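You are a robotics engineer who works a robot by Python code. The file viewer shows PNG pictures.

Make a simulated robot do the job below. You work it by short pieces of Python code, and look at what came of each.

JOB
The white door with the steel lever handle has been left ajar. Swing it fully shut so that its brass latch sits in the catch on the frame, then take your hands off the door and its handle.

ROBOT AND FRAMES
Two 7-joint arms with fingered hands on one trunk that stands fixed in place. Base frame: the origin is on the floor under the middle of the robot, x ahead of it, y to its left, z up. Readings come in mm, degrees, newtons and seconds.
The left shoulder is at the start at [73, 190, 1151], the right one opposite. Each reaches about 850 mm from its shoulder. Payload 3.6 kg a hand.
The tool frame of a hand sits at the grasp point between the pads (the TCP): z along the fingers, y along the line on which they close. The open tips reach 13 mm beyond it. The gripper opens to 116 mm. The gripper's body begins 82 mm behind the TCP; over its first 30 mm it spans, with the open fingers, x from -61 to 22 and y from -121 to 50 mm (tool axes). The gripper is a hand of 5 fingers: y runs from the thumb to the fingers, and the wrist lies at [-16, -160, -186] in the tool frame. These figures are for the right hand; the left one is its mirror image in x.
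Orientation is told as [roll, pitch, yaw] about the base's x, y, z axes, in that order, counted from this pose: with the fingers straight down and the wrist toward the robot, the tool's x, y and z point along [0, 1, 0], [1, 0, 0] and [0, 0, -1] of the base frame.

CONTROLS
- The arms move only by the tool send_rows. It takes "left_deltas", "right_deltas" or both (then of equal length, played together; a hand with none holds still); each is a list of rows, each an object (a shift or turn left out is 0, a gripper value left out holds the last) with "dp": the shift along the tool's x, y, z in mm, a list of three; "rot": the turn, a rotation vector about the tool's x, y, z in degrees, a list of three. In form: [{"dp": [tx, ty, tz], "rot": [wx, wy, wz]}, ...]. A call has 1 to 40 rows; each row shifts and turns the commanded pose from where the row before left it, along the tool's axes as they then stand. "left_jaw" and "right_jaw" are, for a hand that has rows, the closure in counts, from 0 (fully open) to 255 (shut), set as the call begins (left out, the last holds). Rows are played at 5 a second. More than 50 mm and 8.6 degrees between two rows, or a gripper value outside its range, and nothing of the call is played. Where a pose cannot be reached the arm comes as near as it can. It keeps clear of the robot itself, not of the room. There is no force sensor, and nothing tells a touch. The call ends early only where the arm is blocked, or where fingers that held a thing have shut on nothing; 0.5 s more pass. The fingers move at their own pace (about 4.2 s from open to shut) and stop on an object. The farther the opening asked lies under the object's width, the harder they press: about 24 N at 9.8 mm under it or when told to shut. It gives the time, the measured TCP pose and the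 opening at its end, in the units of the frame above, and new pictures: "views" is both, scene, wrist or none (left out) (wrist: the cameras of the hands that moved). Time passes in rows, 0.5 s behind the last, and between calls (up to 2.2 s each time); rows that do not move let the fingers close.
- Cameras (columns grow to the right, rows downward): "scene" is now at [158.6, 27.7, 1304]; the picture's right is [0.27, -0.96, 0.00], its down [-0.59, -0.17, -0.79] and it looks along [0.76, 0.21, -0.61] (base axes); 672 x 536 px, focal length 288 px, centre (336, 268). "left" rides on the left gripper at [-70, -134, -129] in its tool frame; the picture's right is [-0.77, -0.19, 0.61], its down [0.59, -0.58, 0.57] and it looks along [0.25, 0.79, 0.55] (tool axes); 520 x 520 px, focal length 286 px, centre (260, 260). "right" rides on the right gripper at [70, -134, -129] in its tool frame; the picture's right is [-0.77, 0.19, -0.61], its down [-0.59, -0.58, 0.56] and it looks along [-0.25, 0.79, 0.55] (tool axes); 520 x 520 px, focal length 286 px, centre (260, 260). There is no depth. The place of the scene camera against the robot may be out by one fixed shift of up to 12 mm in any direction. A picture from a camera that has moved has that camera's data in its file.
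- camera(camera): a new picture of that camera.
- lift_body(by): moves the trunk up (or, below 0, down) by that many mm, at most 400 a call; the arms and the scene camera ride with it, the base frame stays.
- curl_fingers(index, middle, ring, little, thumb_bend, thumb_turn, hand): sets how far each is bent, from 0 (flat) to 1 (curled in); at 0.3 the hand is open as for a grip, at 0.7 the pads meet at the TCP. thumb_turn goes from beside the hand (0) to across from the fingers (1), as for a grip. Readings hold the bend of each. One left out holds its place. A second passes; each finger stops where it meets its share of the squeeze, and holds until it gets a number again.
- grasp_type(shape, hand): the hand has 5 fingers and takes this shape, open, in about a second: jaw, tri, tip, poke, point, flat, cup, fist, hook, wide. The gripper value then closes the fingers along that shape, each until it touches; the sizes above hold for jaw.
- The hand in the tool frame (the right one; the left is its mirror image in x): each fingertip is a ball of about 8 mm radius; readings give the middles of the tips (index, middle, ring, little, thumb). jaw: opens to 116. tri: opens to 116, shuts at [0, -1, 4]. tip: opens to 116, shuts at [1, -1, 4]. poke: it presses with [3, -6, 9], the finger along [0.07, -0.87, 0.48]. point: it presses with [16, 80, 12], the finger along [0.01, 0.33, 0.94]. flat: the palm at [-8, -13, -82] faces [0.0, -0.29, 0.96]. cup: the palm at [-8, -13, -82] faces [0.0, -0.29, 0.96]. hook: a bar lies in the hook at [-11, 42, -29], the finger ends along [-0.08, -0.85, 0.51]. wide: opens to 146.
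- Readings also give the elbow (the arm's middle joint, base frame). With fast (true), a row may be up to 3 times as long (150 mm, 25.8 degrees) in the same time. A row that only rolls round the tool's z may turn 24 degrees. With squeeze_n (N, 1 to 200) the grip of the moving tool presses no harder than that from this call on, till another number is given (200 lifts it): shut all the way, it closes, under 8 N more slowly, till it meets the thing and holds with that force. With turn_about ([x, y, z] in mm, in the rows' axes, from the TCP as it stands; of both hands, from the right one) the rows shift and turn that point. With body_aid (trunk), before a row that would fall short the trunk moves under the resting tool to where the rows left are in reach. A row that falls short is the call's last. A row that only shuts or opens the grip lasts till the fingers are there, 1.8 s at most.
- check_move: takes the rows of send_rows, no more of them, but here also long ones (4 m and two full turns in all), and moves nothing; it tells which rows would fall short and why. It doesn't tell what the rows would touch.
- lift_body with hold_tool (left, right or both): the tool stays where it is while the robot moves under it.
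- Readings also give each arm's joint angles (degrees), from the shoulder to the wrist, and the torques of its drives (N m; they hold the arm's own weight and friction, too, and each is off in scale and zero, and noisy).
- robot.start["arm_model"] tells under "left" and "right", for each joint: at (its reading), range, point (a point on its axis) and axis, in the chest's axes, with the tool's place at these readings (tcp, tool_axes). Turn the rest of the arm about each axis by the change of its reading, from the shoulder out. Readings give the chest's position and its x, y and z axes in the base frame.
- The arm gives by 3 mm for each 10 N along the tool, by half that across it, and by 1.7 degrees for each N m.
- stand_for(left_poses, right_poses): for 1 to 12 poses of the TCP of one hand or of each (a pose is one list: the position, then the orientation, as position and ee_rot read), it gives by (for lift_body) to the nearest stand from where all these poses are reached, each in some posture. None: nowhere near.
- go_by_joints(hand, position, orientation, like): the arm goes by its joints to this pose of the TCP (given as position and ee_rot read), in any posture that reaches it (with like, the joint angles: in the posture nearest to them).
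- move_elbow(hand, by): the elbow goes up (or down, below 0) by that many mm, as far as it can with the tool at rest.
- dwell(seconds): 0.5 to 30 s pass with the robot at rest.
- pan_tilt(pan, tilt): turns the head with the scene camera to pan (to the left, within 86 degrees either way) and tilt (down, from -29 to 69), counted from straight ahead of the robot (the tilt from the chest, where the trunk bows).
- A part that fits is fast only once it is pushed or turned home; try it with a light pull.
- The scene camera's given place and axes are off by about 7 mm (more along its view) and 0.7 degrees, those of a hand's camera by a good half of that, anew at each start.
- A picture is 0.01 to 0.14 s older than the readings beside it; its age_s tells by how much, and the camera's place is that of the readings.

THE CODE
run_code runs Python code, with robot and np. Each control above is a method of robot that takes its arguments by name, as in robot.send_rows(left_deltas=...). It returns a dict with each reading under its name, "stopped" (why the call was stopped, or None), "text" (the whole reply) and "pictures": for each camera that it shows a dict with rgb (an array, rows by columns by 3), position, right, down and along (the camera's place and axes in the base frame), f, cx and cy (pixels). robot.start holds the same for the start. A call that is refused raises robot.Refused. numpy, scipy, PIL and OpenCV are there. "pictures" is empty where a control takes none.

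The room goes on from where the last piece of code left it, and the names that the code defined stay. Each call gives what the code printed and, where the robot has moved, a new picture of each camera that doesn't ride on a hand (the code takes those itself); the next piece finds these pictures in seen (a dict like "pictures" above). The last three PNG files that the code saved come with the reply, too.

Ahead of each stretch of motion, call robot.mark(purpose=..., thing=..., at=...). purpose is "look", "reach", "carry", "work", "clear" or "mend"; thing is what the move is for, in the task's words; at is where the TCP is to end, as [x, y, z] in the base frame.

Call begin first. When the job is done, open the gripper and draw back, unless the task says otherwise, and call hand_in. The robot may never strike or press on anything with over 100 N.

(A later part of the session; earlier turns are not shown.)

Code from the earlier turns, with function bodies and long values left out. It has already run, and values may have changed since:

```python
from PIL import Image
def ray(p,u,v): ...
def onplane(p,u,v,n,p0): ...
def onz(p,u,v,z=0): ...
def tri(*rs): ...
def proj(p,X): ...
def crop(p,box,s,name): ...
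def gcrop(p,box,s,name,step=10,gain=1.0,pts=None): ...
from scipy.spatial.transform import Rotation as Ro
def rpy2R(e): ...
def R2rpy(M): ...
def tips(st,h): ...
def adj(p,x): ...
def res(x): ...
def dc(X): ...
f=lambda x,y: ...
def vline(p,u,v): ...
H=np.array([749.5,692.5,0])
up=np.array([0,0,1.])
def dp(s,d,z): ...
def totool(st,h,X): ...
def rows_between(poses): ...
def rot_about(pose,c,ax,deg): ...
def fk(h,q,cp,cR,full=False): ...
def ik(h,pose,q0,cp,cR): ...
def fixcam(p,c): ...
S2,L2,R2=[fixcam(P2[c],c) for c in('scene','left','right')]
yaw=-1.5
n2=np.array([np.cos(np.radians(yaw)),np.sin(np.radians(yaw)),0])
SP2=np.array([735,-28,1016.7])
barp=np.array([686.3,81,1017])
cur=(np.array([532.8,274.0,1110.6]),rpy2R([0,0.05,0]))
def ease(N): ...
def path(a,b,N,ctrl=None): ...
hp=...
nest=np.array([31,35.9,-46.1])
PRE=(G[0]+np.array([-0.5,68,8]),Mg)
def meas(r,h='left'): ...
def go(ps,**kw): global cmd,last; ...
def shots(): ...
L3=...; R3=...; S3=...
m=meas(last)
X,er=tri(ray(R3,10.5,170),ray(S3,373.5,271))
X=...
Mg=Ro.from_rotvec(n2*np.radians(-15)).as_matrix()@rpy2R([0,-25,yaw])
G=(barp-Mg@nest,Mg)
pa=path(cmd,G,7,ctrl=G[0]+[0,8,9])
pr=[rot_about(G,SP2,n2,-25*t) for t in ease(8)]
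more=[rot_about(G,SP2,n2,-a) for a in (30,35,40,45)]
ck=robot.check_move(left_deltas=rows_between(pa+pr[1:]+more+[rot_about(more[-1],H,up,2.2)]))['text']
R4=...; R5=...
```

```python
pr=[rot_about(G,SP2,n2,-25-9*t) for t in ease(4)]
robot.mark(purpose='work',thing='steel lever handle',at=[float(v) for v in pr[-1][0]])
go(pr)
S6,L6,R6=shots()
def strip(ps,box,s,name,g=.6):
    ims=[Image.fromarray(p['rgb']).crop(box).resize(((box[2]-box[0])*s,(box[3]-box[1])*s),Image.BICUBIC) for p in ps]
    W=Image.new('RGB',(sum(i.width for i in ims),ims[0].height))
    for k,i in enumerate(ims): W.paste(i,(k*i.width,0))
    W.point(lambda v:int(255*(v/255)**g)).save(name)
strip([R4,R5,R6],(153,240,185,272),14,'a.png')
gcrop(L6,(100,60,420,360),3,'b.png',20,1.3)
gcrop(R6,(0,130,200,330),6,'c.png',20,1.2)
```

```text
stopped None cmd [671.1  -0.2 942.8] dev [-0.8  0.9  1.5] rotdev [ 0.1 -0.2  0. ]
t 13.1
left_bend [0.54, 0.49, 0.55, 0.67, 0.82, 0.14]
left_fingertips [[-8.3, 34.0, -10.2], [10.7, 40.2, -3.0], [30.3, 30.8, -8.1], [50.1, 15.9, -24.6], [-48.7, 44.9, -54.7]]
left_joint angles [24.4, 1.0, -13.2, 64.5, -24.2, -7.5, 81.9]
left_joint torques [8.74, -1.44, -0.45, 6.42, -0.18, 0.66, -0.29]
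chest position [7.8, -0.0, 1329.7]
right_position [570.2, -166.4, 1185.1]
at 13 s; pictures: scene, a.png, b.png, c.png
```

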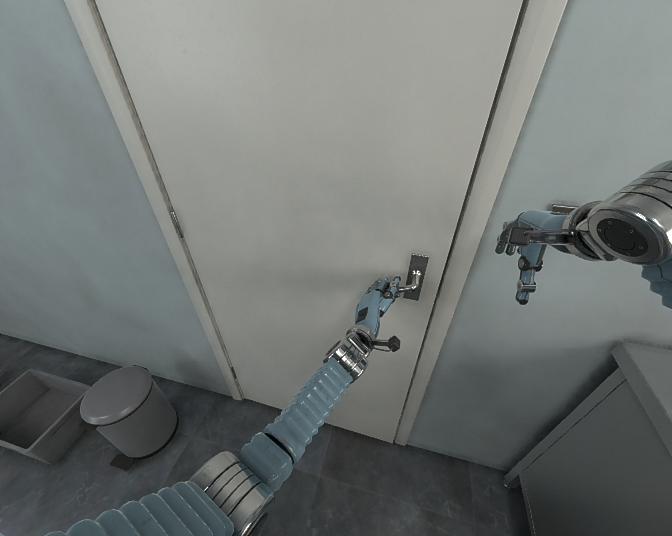

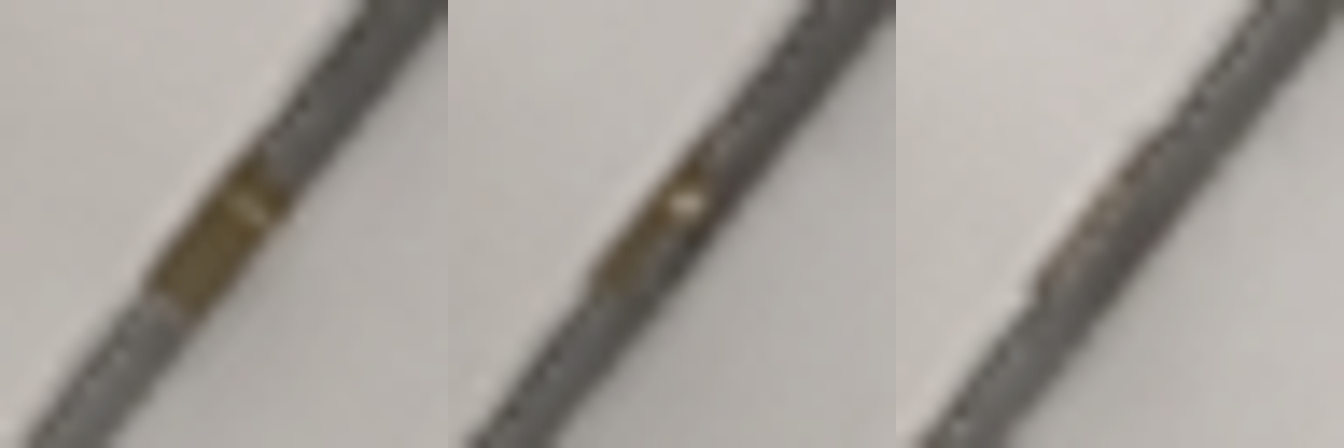

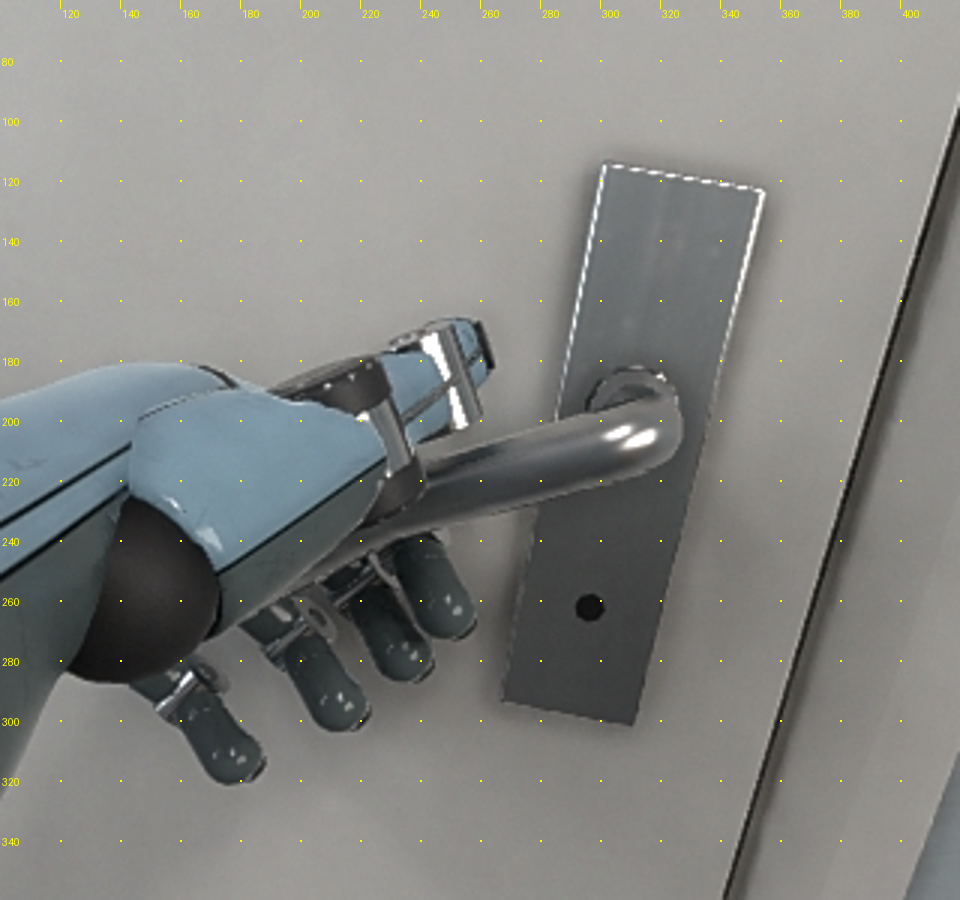

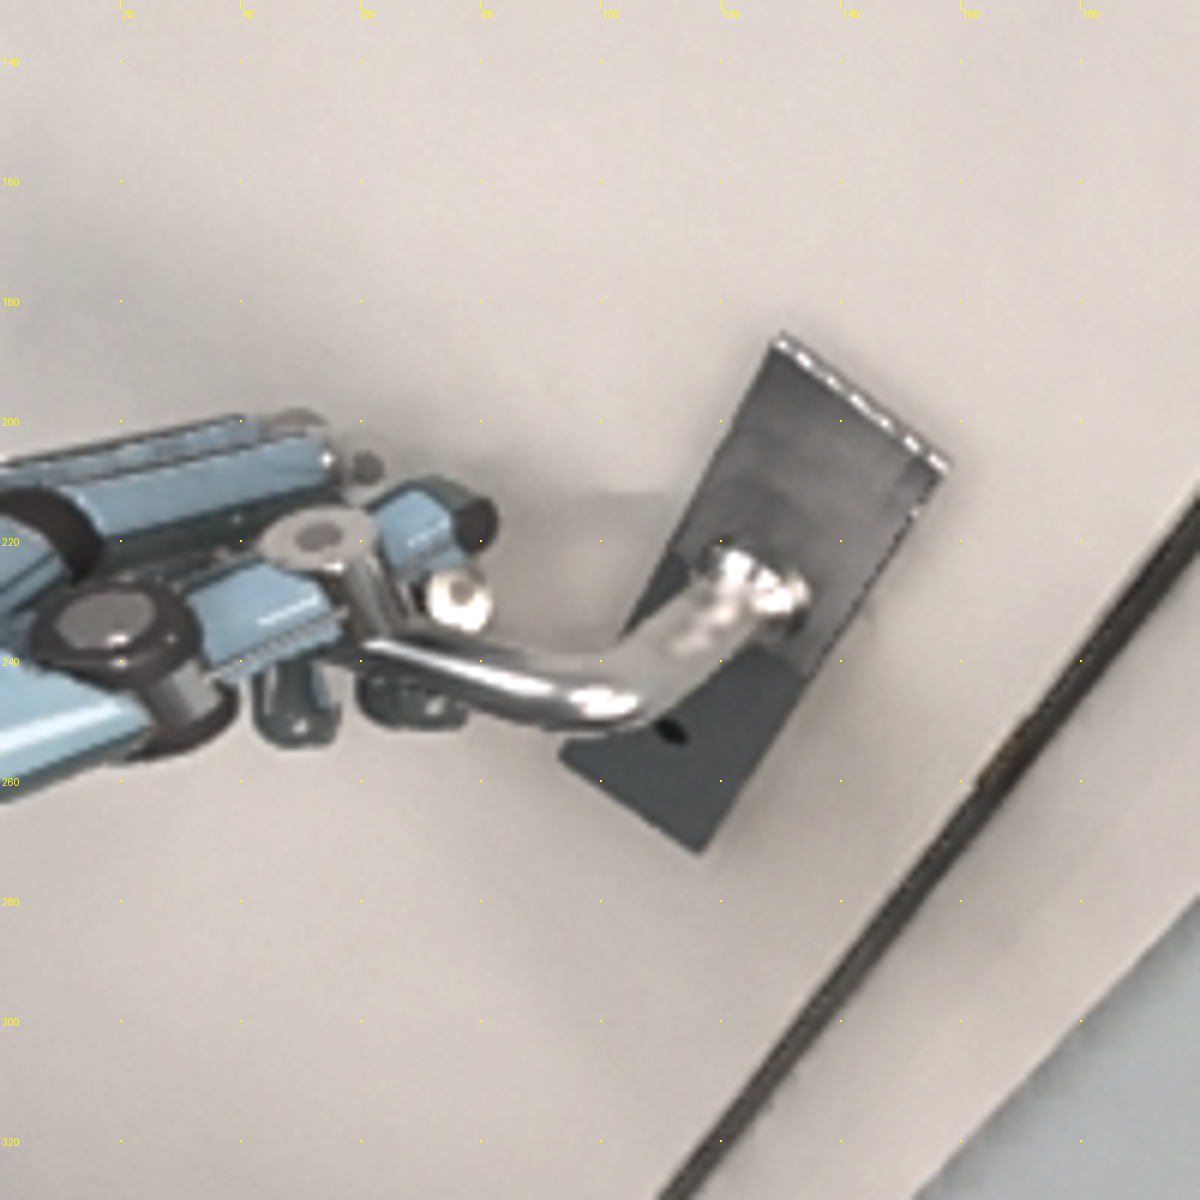

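```python
import cv2
base=cmd
ps=[rot_about(base,H,up,1.95*t) for t in ease(7)]
robot.mark(purpose='work',thing='white door',at=[float(v) for v in ps[-1][0]])
go(ps)
S7,L7,R7=shots()
def keyhole(p,guess):
    u,v=proj(p,guess); g=p['rgb'].astype(float).mean(2); u0,v0=int(u)-4,int(v)-4
    w=cv2.GaussianBlur(g,(0,0),1)[v0:v0+9,u0:u0+9]; j,i=np.unravel_index(w.argmin(),w.shape); u0+=i-3;v0+=j-3
    w=g[v0:v0+7,u0:u0+7]; k=np.clip(np.median(w)*0.85-w,0,None); yy,xx=np.mgrid[0:7,0:7]
    uv=(u0+.5+(k*xx).sum()/k.sum(),v0+.5+(k*yy).sum()/k.sum()); return np.array(uv),onz(p,*uv,965)
for p in(R2,R4,R6): print(keyhole(p,[731,-28,965]))
print(keyhole(R7,[750,-28,965]))
gcrop(L7,(100,60,420,360),3,'b.png',20,1.3)
gcrop(R7,(0,130,200,330),6,'c.png',20,1.2)
strip([R6,R7],(10,395,65,450),11,'a.png')
```

```text
stopped None cmd [694.7  -2.5 942.8] dev [0.9 1.  2.5] rotdev [ 0.2 -0.  -0.2]
t 14.6
left_bend [0.54, 0.49, 0.55, 0.67, 0.82, 0.14]
left_fingertips [[-8.3, 34.0, -10.2], [10.7, 40.2, -3.0], [29.8, 33.0, -8.8], [50.1, 15.9, -24.6], [-48.7, 44.9, -54.7]]
left_joint angles [28.9, -3.5, -5.8, 56.6, -28.2, -4.5, 79.9]
left_joint torques [10.78, -2.94, -0.97, 6.35, -0.13, 0.91, -0.42]
chest position [7.8, -0.3, 1329.7]
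right_position [570.2, -166.8, 1185.0]
(array([112.6, 251.4]), array([730.9, -28.3, 965. ]))
(array([112.4, 251.9]), array([731.5, -29.5, 965. ]))
(array([111.9, 251.9]), array([730.7, -29.1, 965. ]))
(array([118.6, 246. ]), array([746.9, -29.8, 965. ]))
at 15 s; pictures: scene, b.png, c.png, a.png
```

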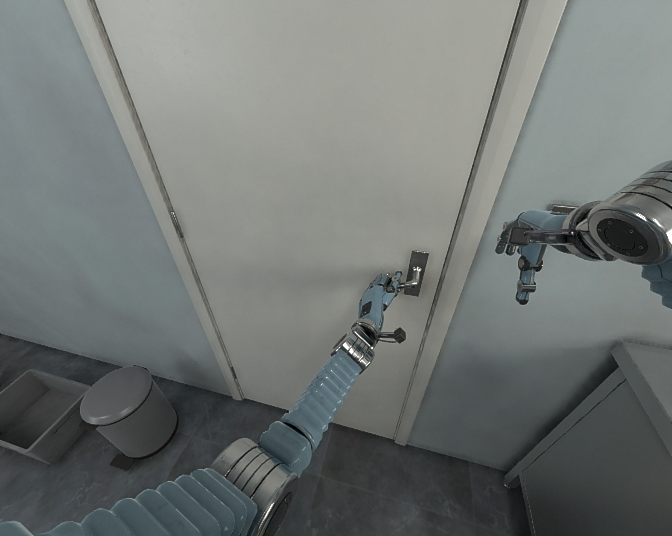

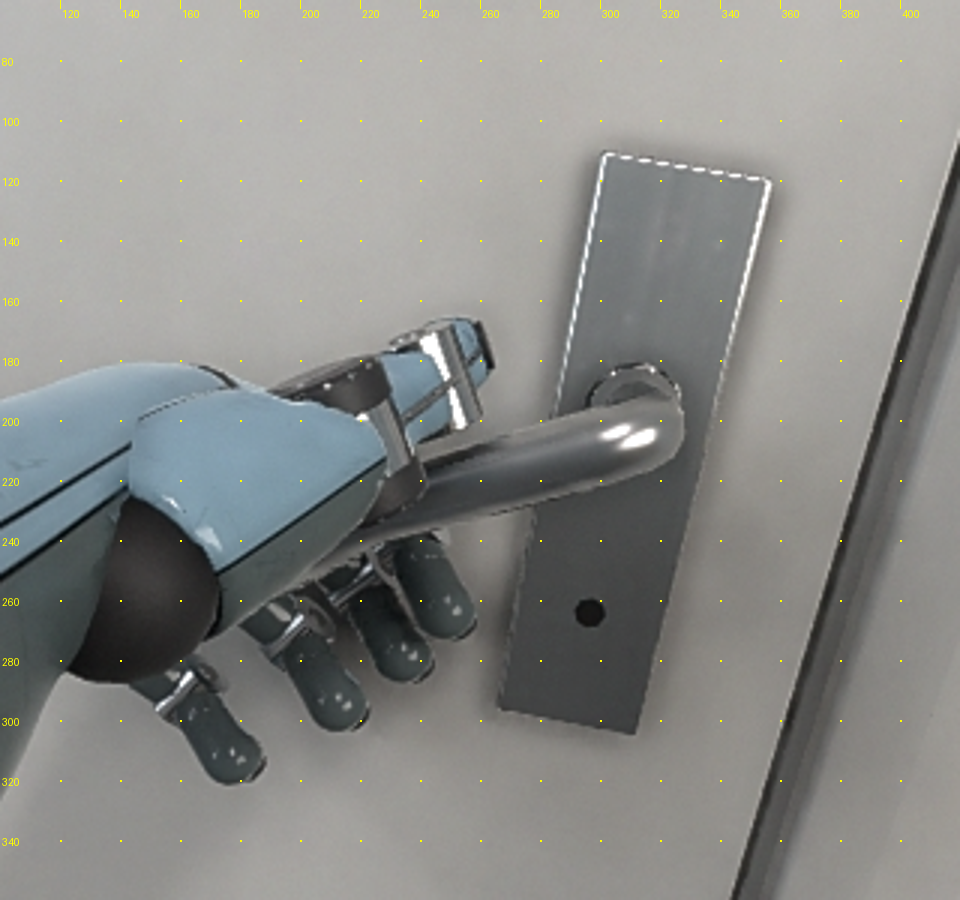

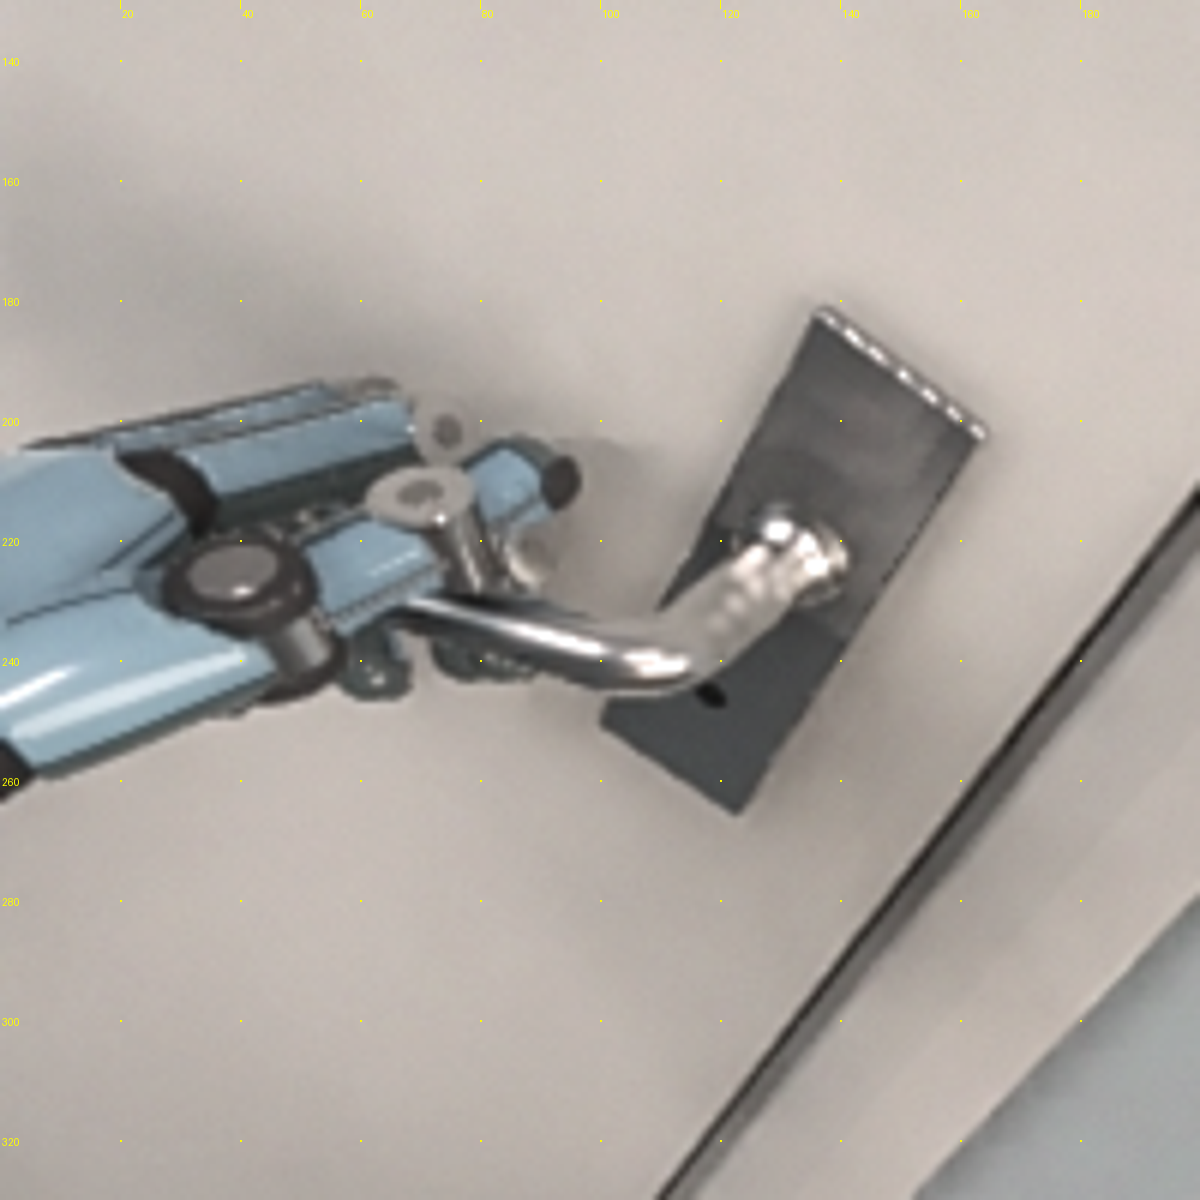

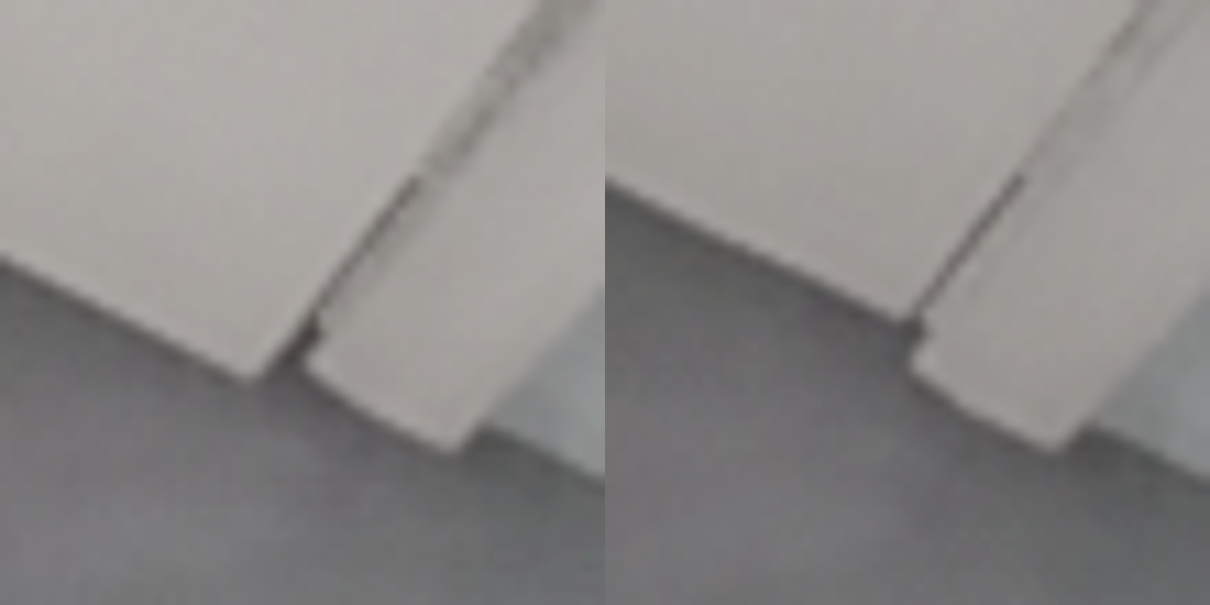

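```python
r7=last
base=cmd
ps=[rot_about(base,H,up,0.5*t) for t in ease(4)]
robot.mark(purpose='work',thing='white door',at=[float(v) for v in ps[-1][0]])
r8=go(ps)
S8,L8,R8=shots()
print(keyhole(R7,[750,-28,965]),keyhole(R8,[750,-28,965]))
def dforce(ra,rb):
    P,M,pts,ax=fk('left',rb['left_joint angles'],np.array(rb['chest position']),np.array(rb['chest axes']).T,True)
    c=P+M@np.array([15,55,-25]); J=np.cross(ax,c-pts)
    return np.linalg.lstsq(J,np.array(rb['left_joint torques'])-ra['left_joint torques'],rcond=None)[0]
print('dF',dforce(r7,r8))
gcrop(L8,(100,60,420,360),3,'b.png',20,1.3)
gcrop(R8,(0,130,200,330),6,'c.png',20,1.2)
strip([R7,R8],(10,395,65,450),11,'a.png')
```

```text
stopped None cmd [700.8  -2.9 942.8] dev [-1.1 -0.1  3.2] rotdev [ 0.4 -0.1  0.2]
t 15.8
left_bend [0.54, 0.49, 0.55, 0.67, 0.82, 0.14]
left_fingertips [[-8.3, 34.0, -10.2], [11.4, 38.7, -3.7], [29.9, 30.9, -7.9], [50.1, 15.9, -24.6], [-48.7, 44.9, -54.7]]
left_joint angles [30.2, -5.0, -2.9, 54.5, -29.8, -3.6, 78.8]
left_joint torques [10.95, -2.58, -0.7, 6.2, -0.13, 0.97, -0.39]
chest position [7.9, 0.2, 1328.4]
right_position [569.3, -165.4, 1186.2]
(array([118.6, 246. ]), array([746.9, -29.8, 965. ])) (array([120.8, 244.4]), array([752.7, -28.1, 965. ]))
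dF [ 0.  0. -0.]
at 16 s; pictures: scene, b.png, c.png, a.png
```

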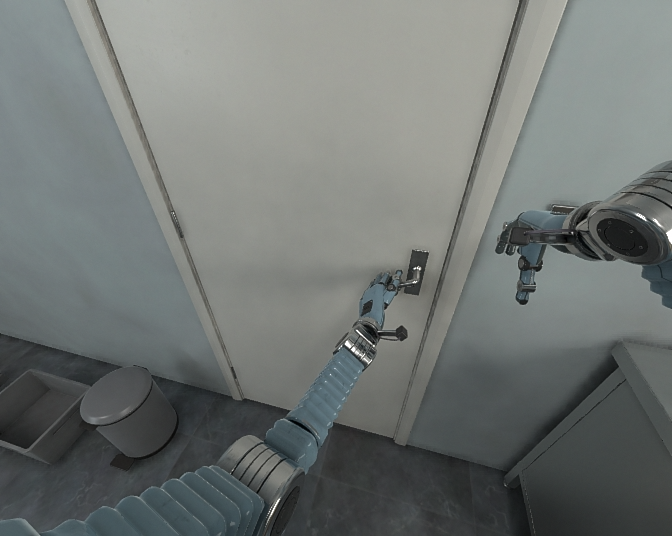

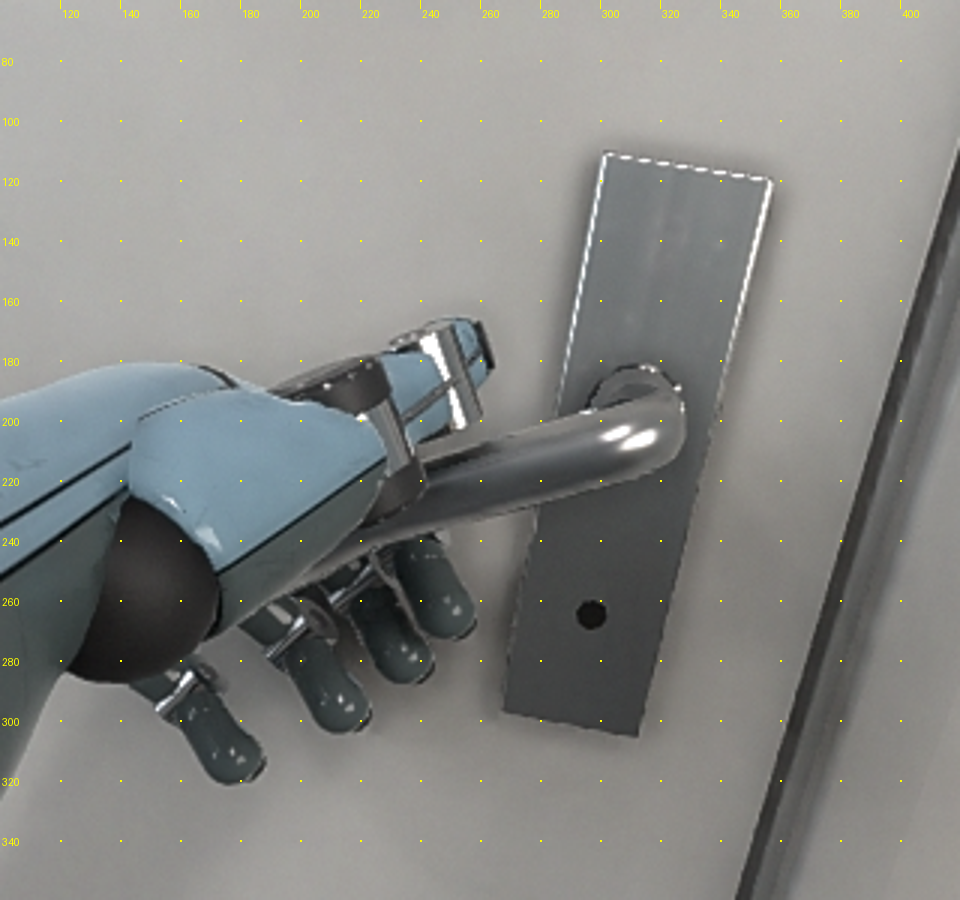

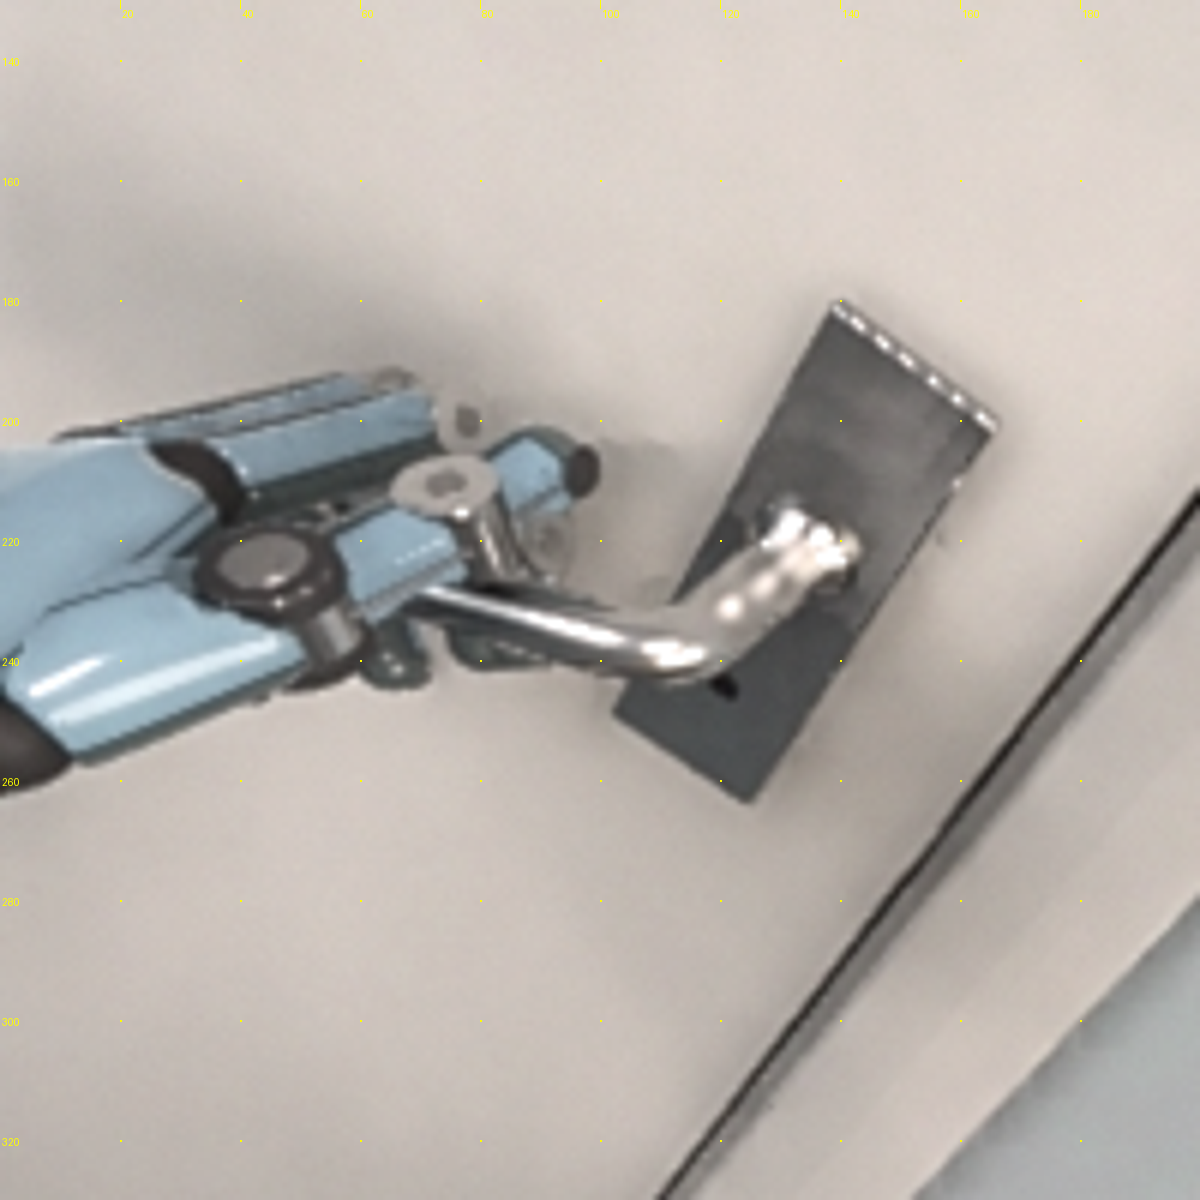

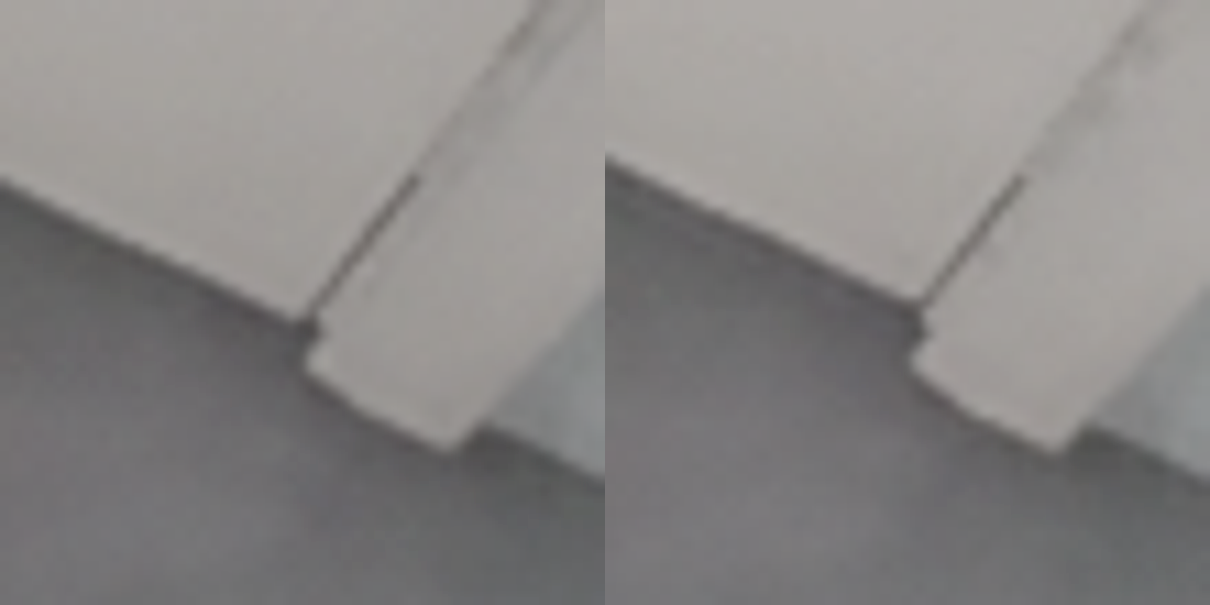

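```python
base=cmd
ps=[rot_about(base,H,up,0.5*t) for t in ease(4)]
robot.mark(purpose='work',thing='white door',at=[float(v) for v in ps[-1][0]])
r9=go(ps)
S9,L9,R9=shots()
print(keyhole(R8,[752,-28,965]),keyhole(R9,[756,-28,965]))
print('dF',1000*dforce(r7,r8),1000*dforce(r8,r9))
gcrop(L9,(100,60,420,360),3,'b.png',20,1.3)
gcrop(R9,(0,130,200,330),6,'c.png',20,1.2)
strip([R8,R9],(10,395,65,450),11,'a.png')
```

```text
stopped None cmd [706.9  -3.3 942.8] dev [-4.1  0.6  3.4] rotdev [ 0.  -0.2  0.8]
t 17.0
left_bend [0.54, 0.51, 0.55, 0.67, 0.82, 0.14]
left_fingertips [[-8.3, 34.0, -10.2], [9.9, 36.1, -2.6], [29.6, 32.3, -8.0], [50.1, 15.9, -24.6], [-48.7, 44.9, -54.7]]
left_joint angles [31.0, -6.8, 0.5, 53.4, -31.4, -2.9, 77.7]
left_joint torques [13.45, -1.83, -0.77, 8.05, -0.1, 1.08, -0.35]
chest position [4.8, 0.5, 1329.8]
right_position [569.2, -165.7, 1186.2]
(array([120.8, 244.4]), array([752.7, -28.1, 965. ])) (array([121.1, 244.8]), array([751. , -29.8, 965. ]))
dF [ 1.5  0.2 -0.4] [3.  0.4 2.4]
at 17 s; pictures: scene, b.png, c.png, a.png
```

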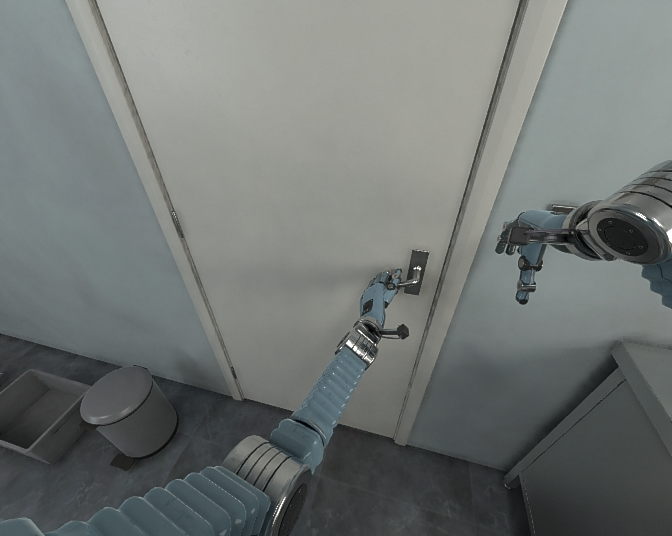

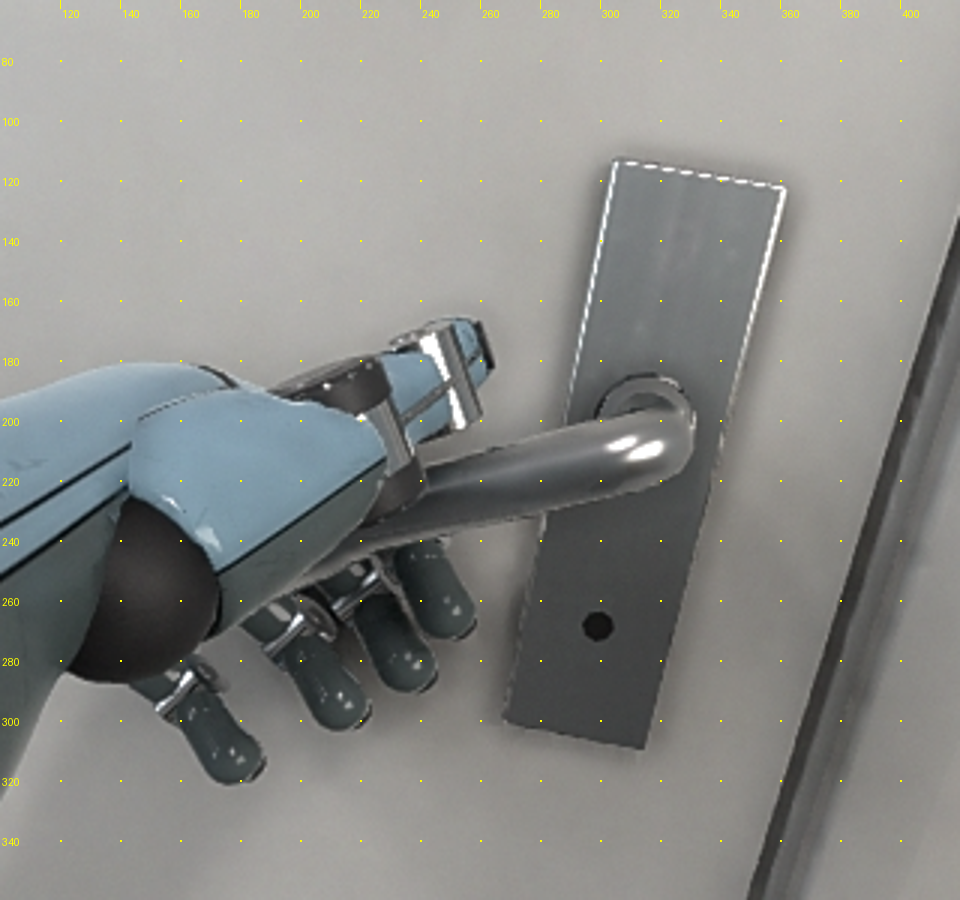

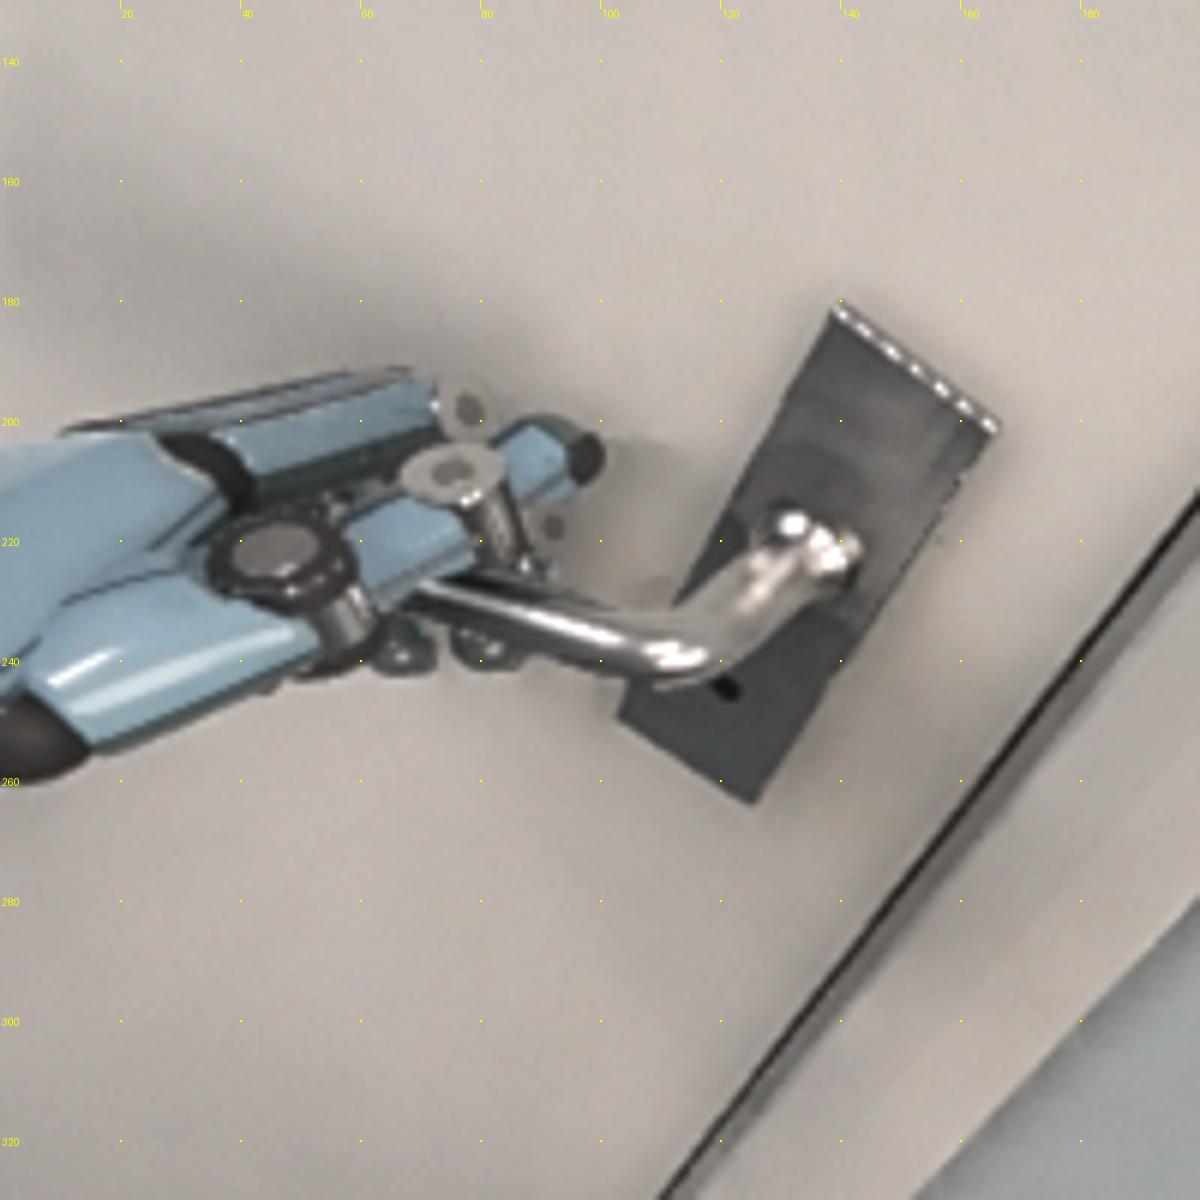

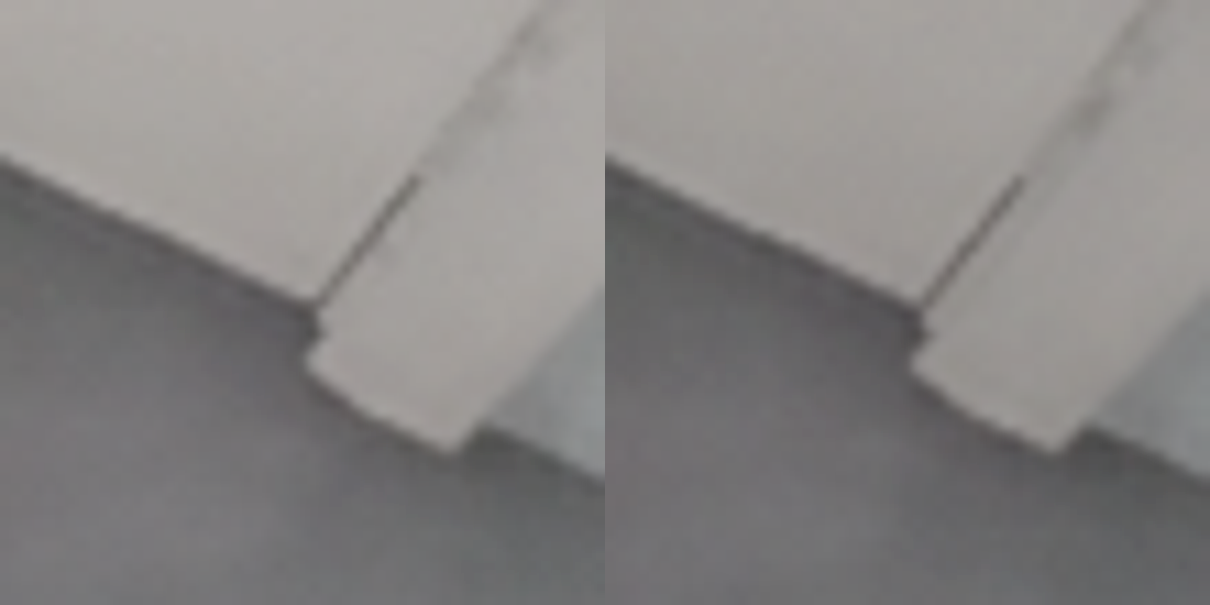

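```python
def pose_at(a,d): return rot_about(rot_about(G,SP2,n2,-a),H,up,d)
print(pose_at(34,2.95)[0]-cmd[0])
ps=[pose_at(34*(1-t),2.95-0.25*min(1,3*t)) for t in ease(10)]
robot.mark(purpose='work',thing='steel lever handle',at=[float(v) for v in ps[-1][0]])
r10=go(ps)
S10,L10,R10=shots()
print(keyhole(R10,[752,-28,965]))
gcrop(L10,(100,60,420,360),3,'b.png',20,1.3)
gcrop(R10,(0,130,200,330),6,'c.png',20,1.2)
strip([R4,R9,R10],(155,232,190,267),12,'a.png')
```

```text
[ 0. -0.  0.]
stopped None cmd [703.1  33.8 970. ] dev [-2.9 -0.7 -0.9] rotdev [-0.  -0.1  0.1]
t 19.4
left_bend [0.54, 0.49, 0.56, 0.67, 0.82, 0.14]
left_fingertips [[-8.3, 34.0, -10.2], [10.3, 39.5, -2.0], [30.4, 31.2, -9.1], [50.1, 15.9, -24.6], [-48.7, 44.9, -54.7]]
left_joint angles [32.1, 6.7, -23.4, 69.2, -32.0, -31.8, 69.4]
left_joint torques [14.79, 3.09, 2.07, 8.53, -1.38, 1.01, -0.24]
chest position [6.3, -0.1, 1328.0]
right_position [569.2, -165.2, 1185.6]
(array([121. , 244.4]), array([750.7, -29.2, 965. ]))
at 19 s; pictures: scene, b.png, c.png, a.png
```

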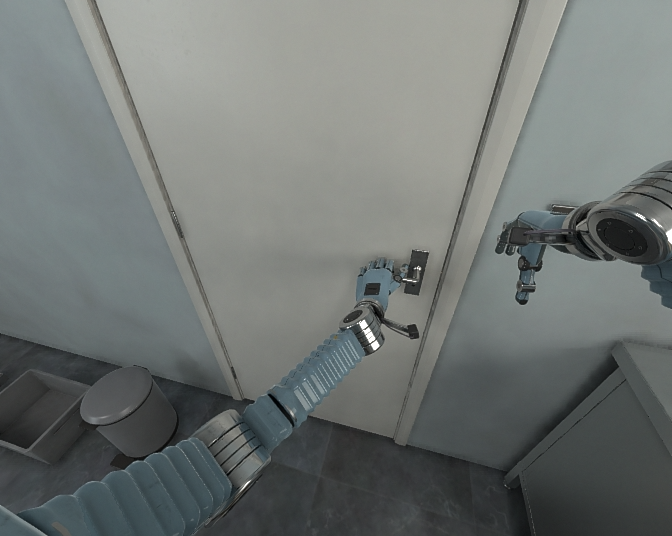

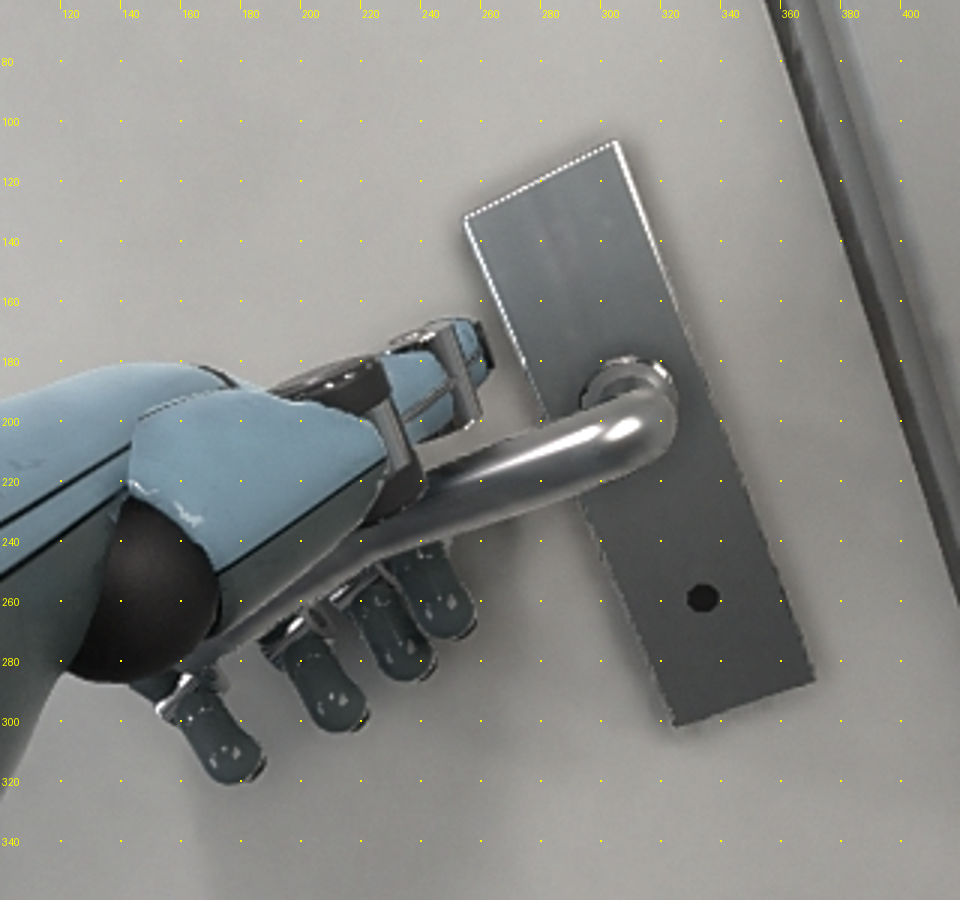

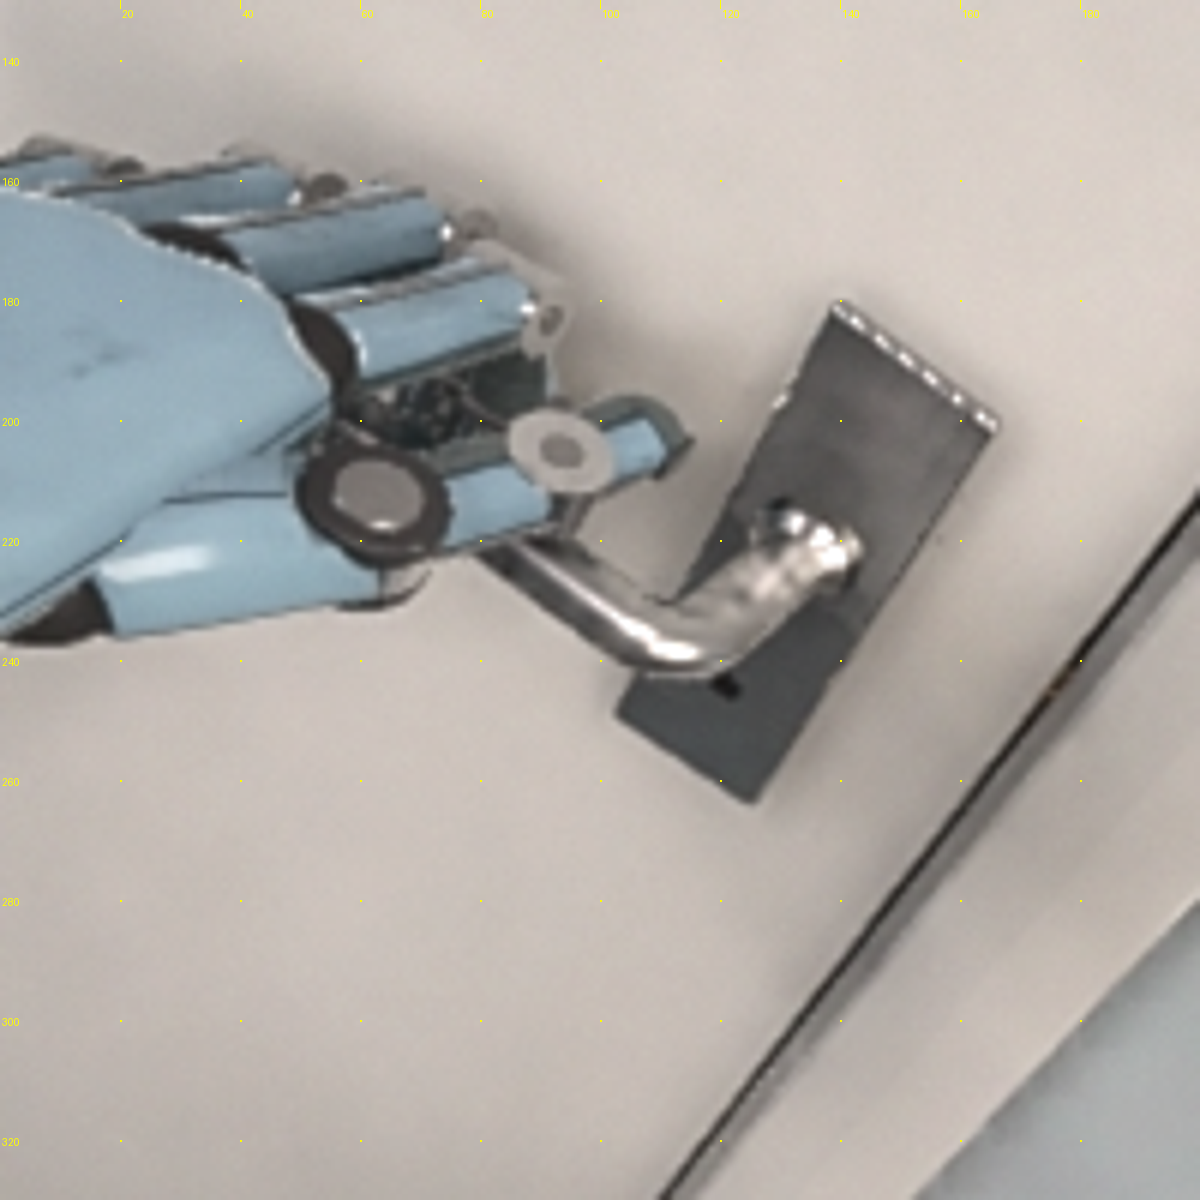

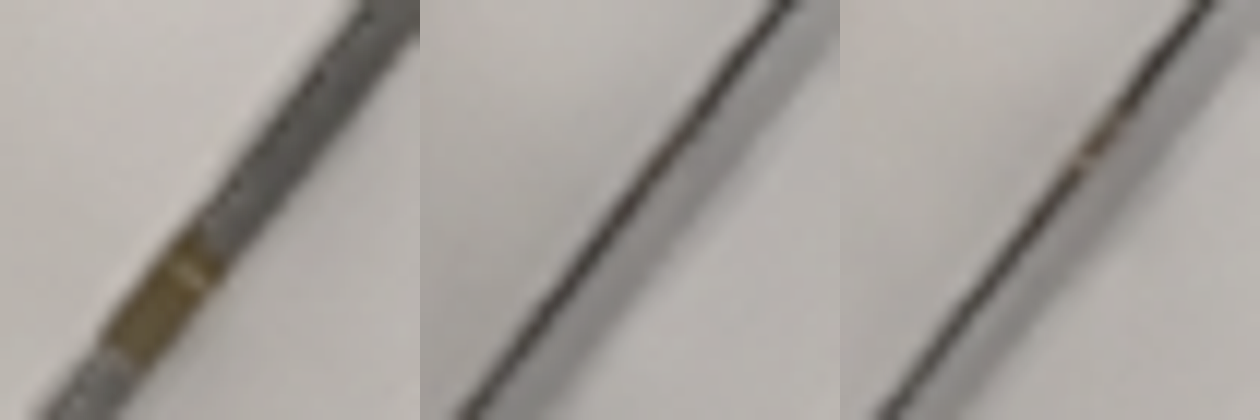

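```python
tgt=(cmd[0]+np.array([-25,0.5,3]),cmd[1])
robot.mark(purpose='work',thing='steel lever handle',at=[float(v) for v in tgt[0]])
r11=go(path(cmd,tgt,7))
S11,L11,R11=shots()
print(keyhole(R11,[750,-28,965]),1000*dforce(r10,r11))
gcrop(L11,(100,60,420,360),3,'b.png',20,1.3)
gcrop(R11,(0,130,200,330),6,'c.png',20,1.2)
strip([R10,R11],(10,395,65,450),11,'a.png')
```

```text
stopped None cmd [678.1  34.3 973. ] dev [1.6 0.  2.1] rotdev [ 0.   0.3 -0.6]
t 21.2
left_bend [0.54, 0.49, 0.54, 0.67, 0.82, 0.14]
left_fingertips [[-8.3, 34.0, -10.2], [10.3, 39.5, -2.0], [30.8, 33.2, -7.6], [50.1, 15.9, -24.6], [-48.7, 44.9, -54.7]]
left_joint angles [31.2, 13.5, -32.2, 76.9, -28.6, -38.1, 75.1]
left_joint torques [10.02, 0.94, 0.84, 6.68, -0.6, 0.41, -0.27]
chest position [9.3, 0.5, 1328.4]
right_position [570.2, -167.7, 1185.7]
(array([119.5, 245.1]), array([750.1, -28.3, 965. ])) [-5.1 -1.1 -4.9]
at 21 s; pictures: scene, b.png, c.png, a.png
```

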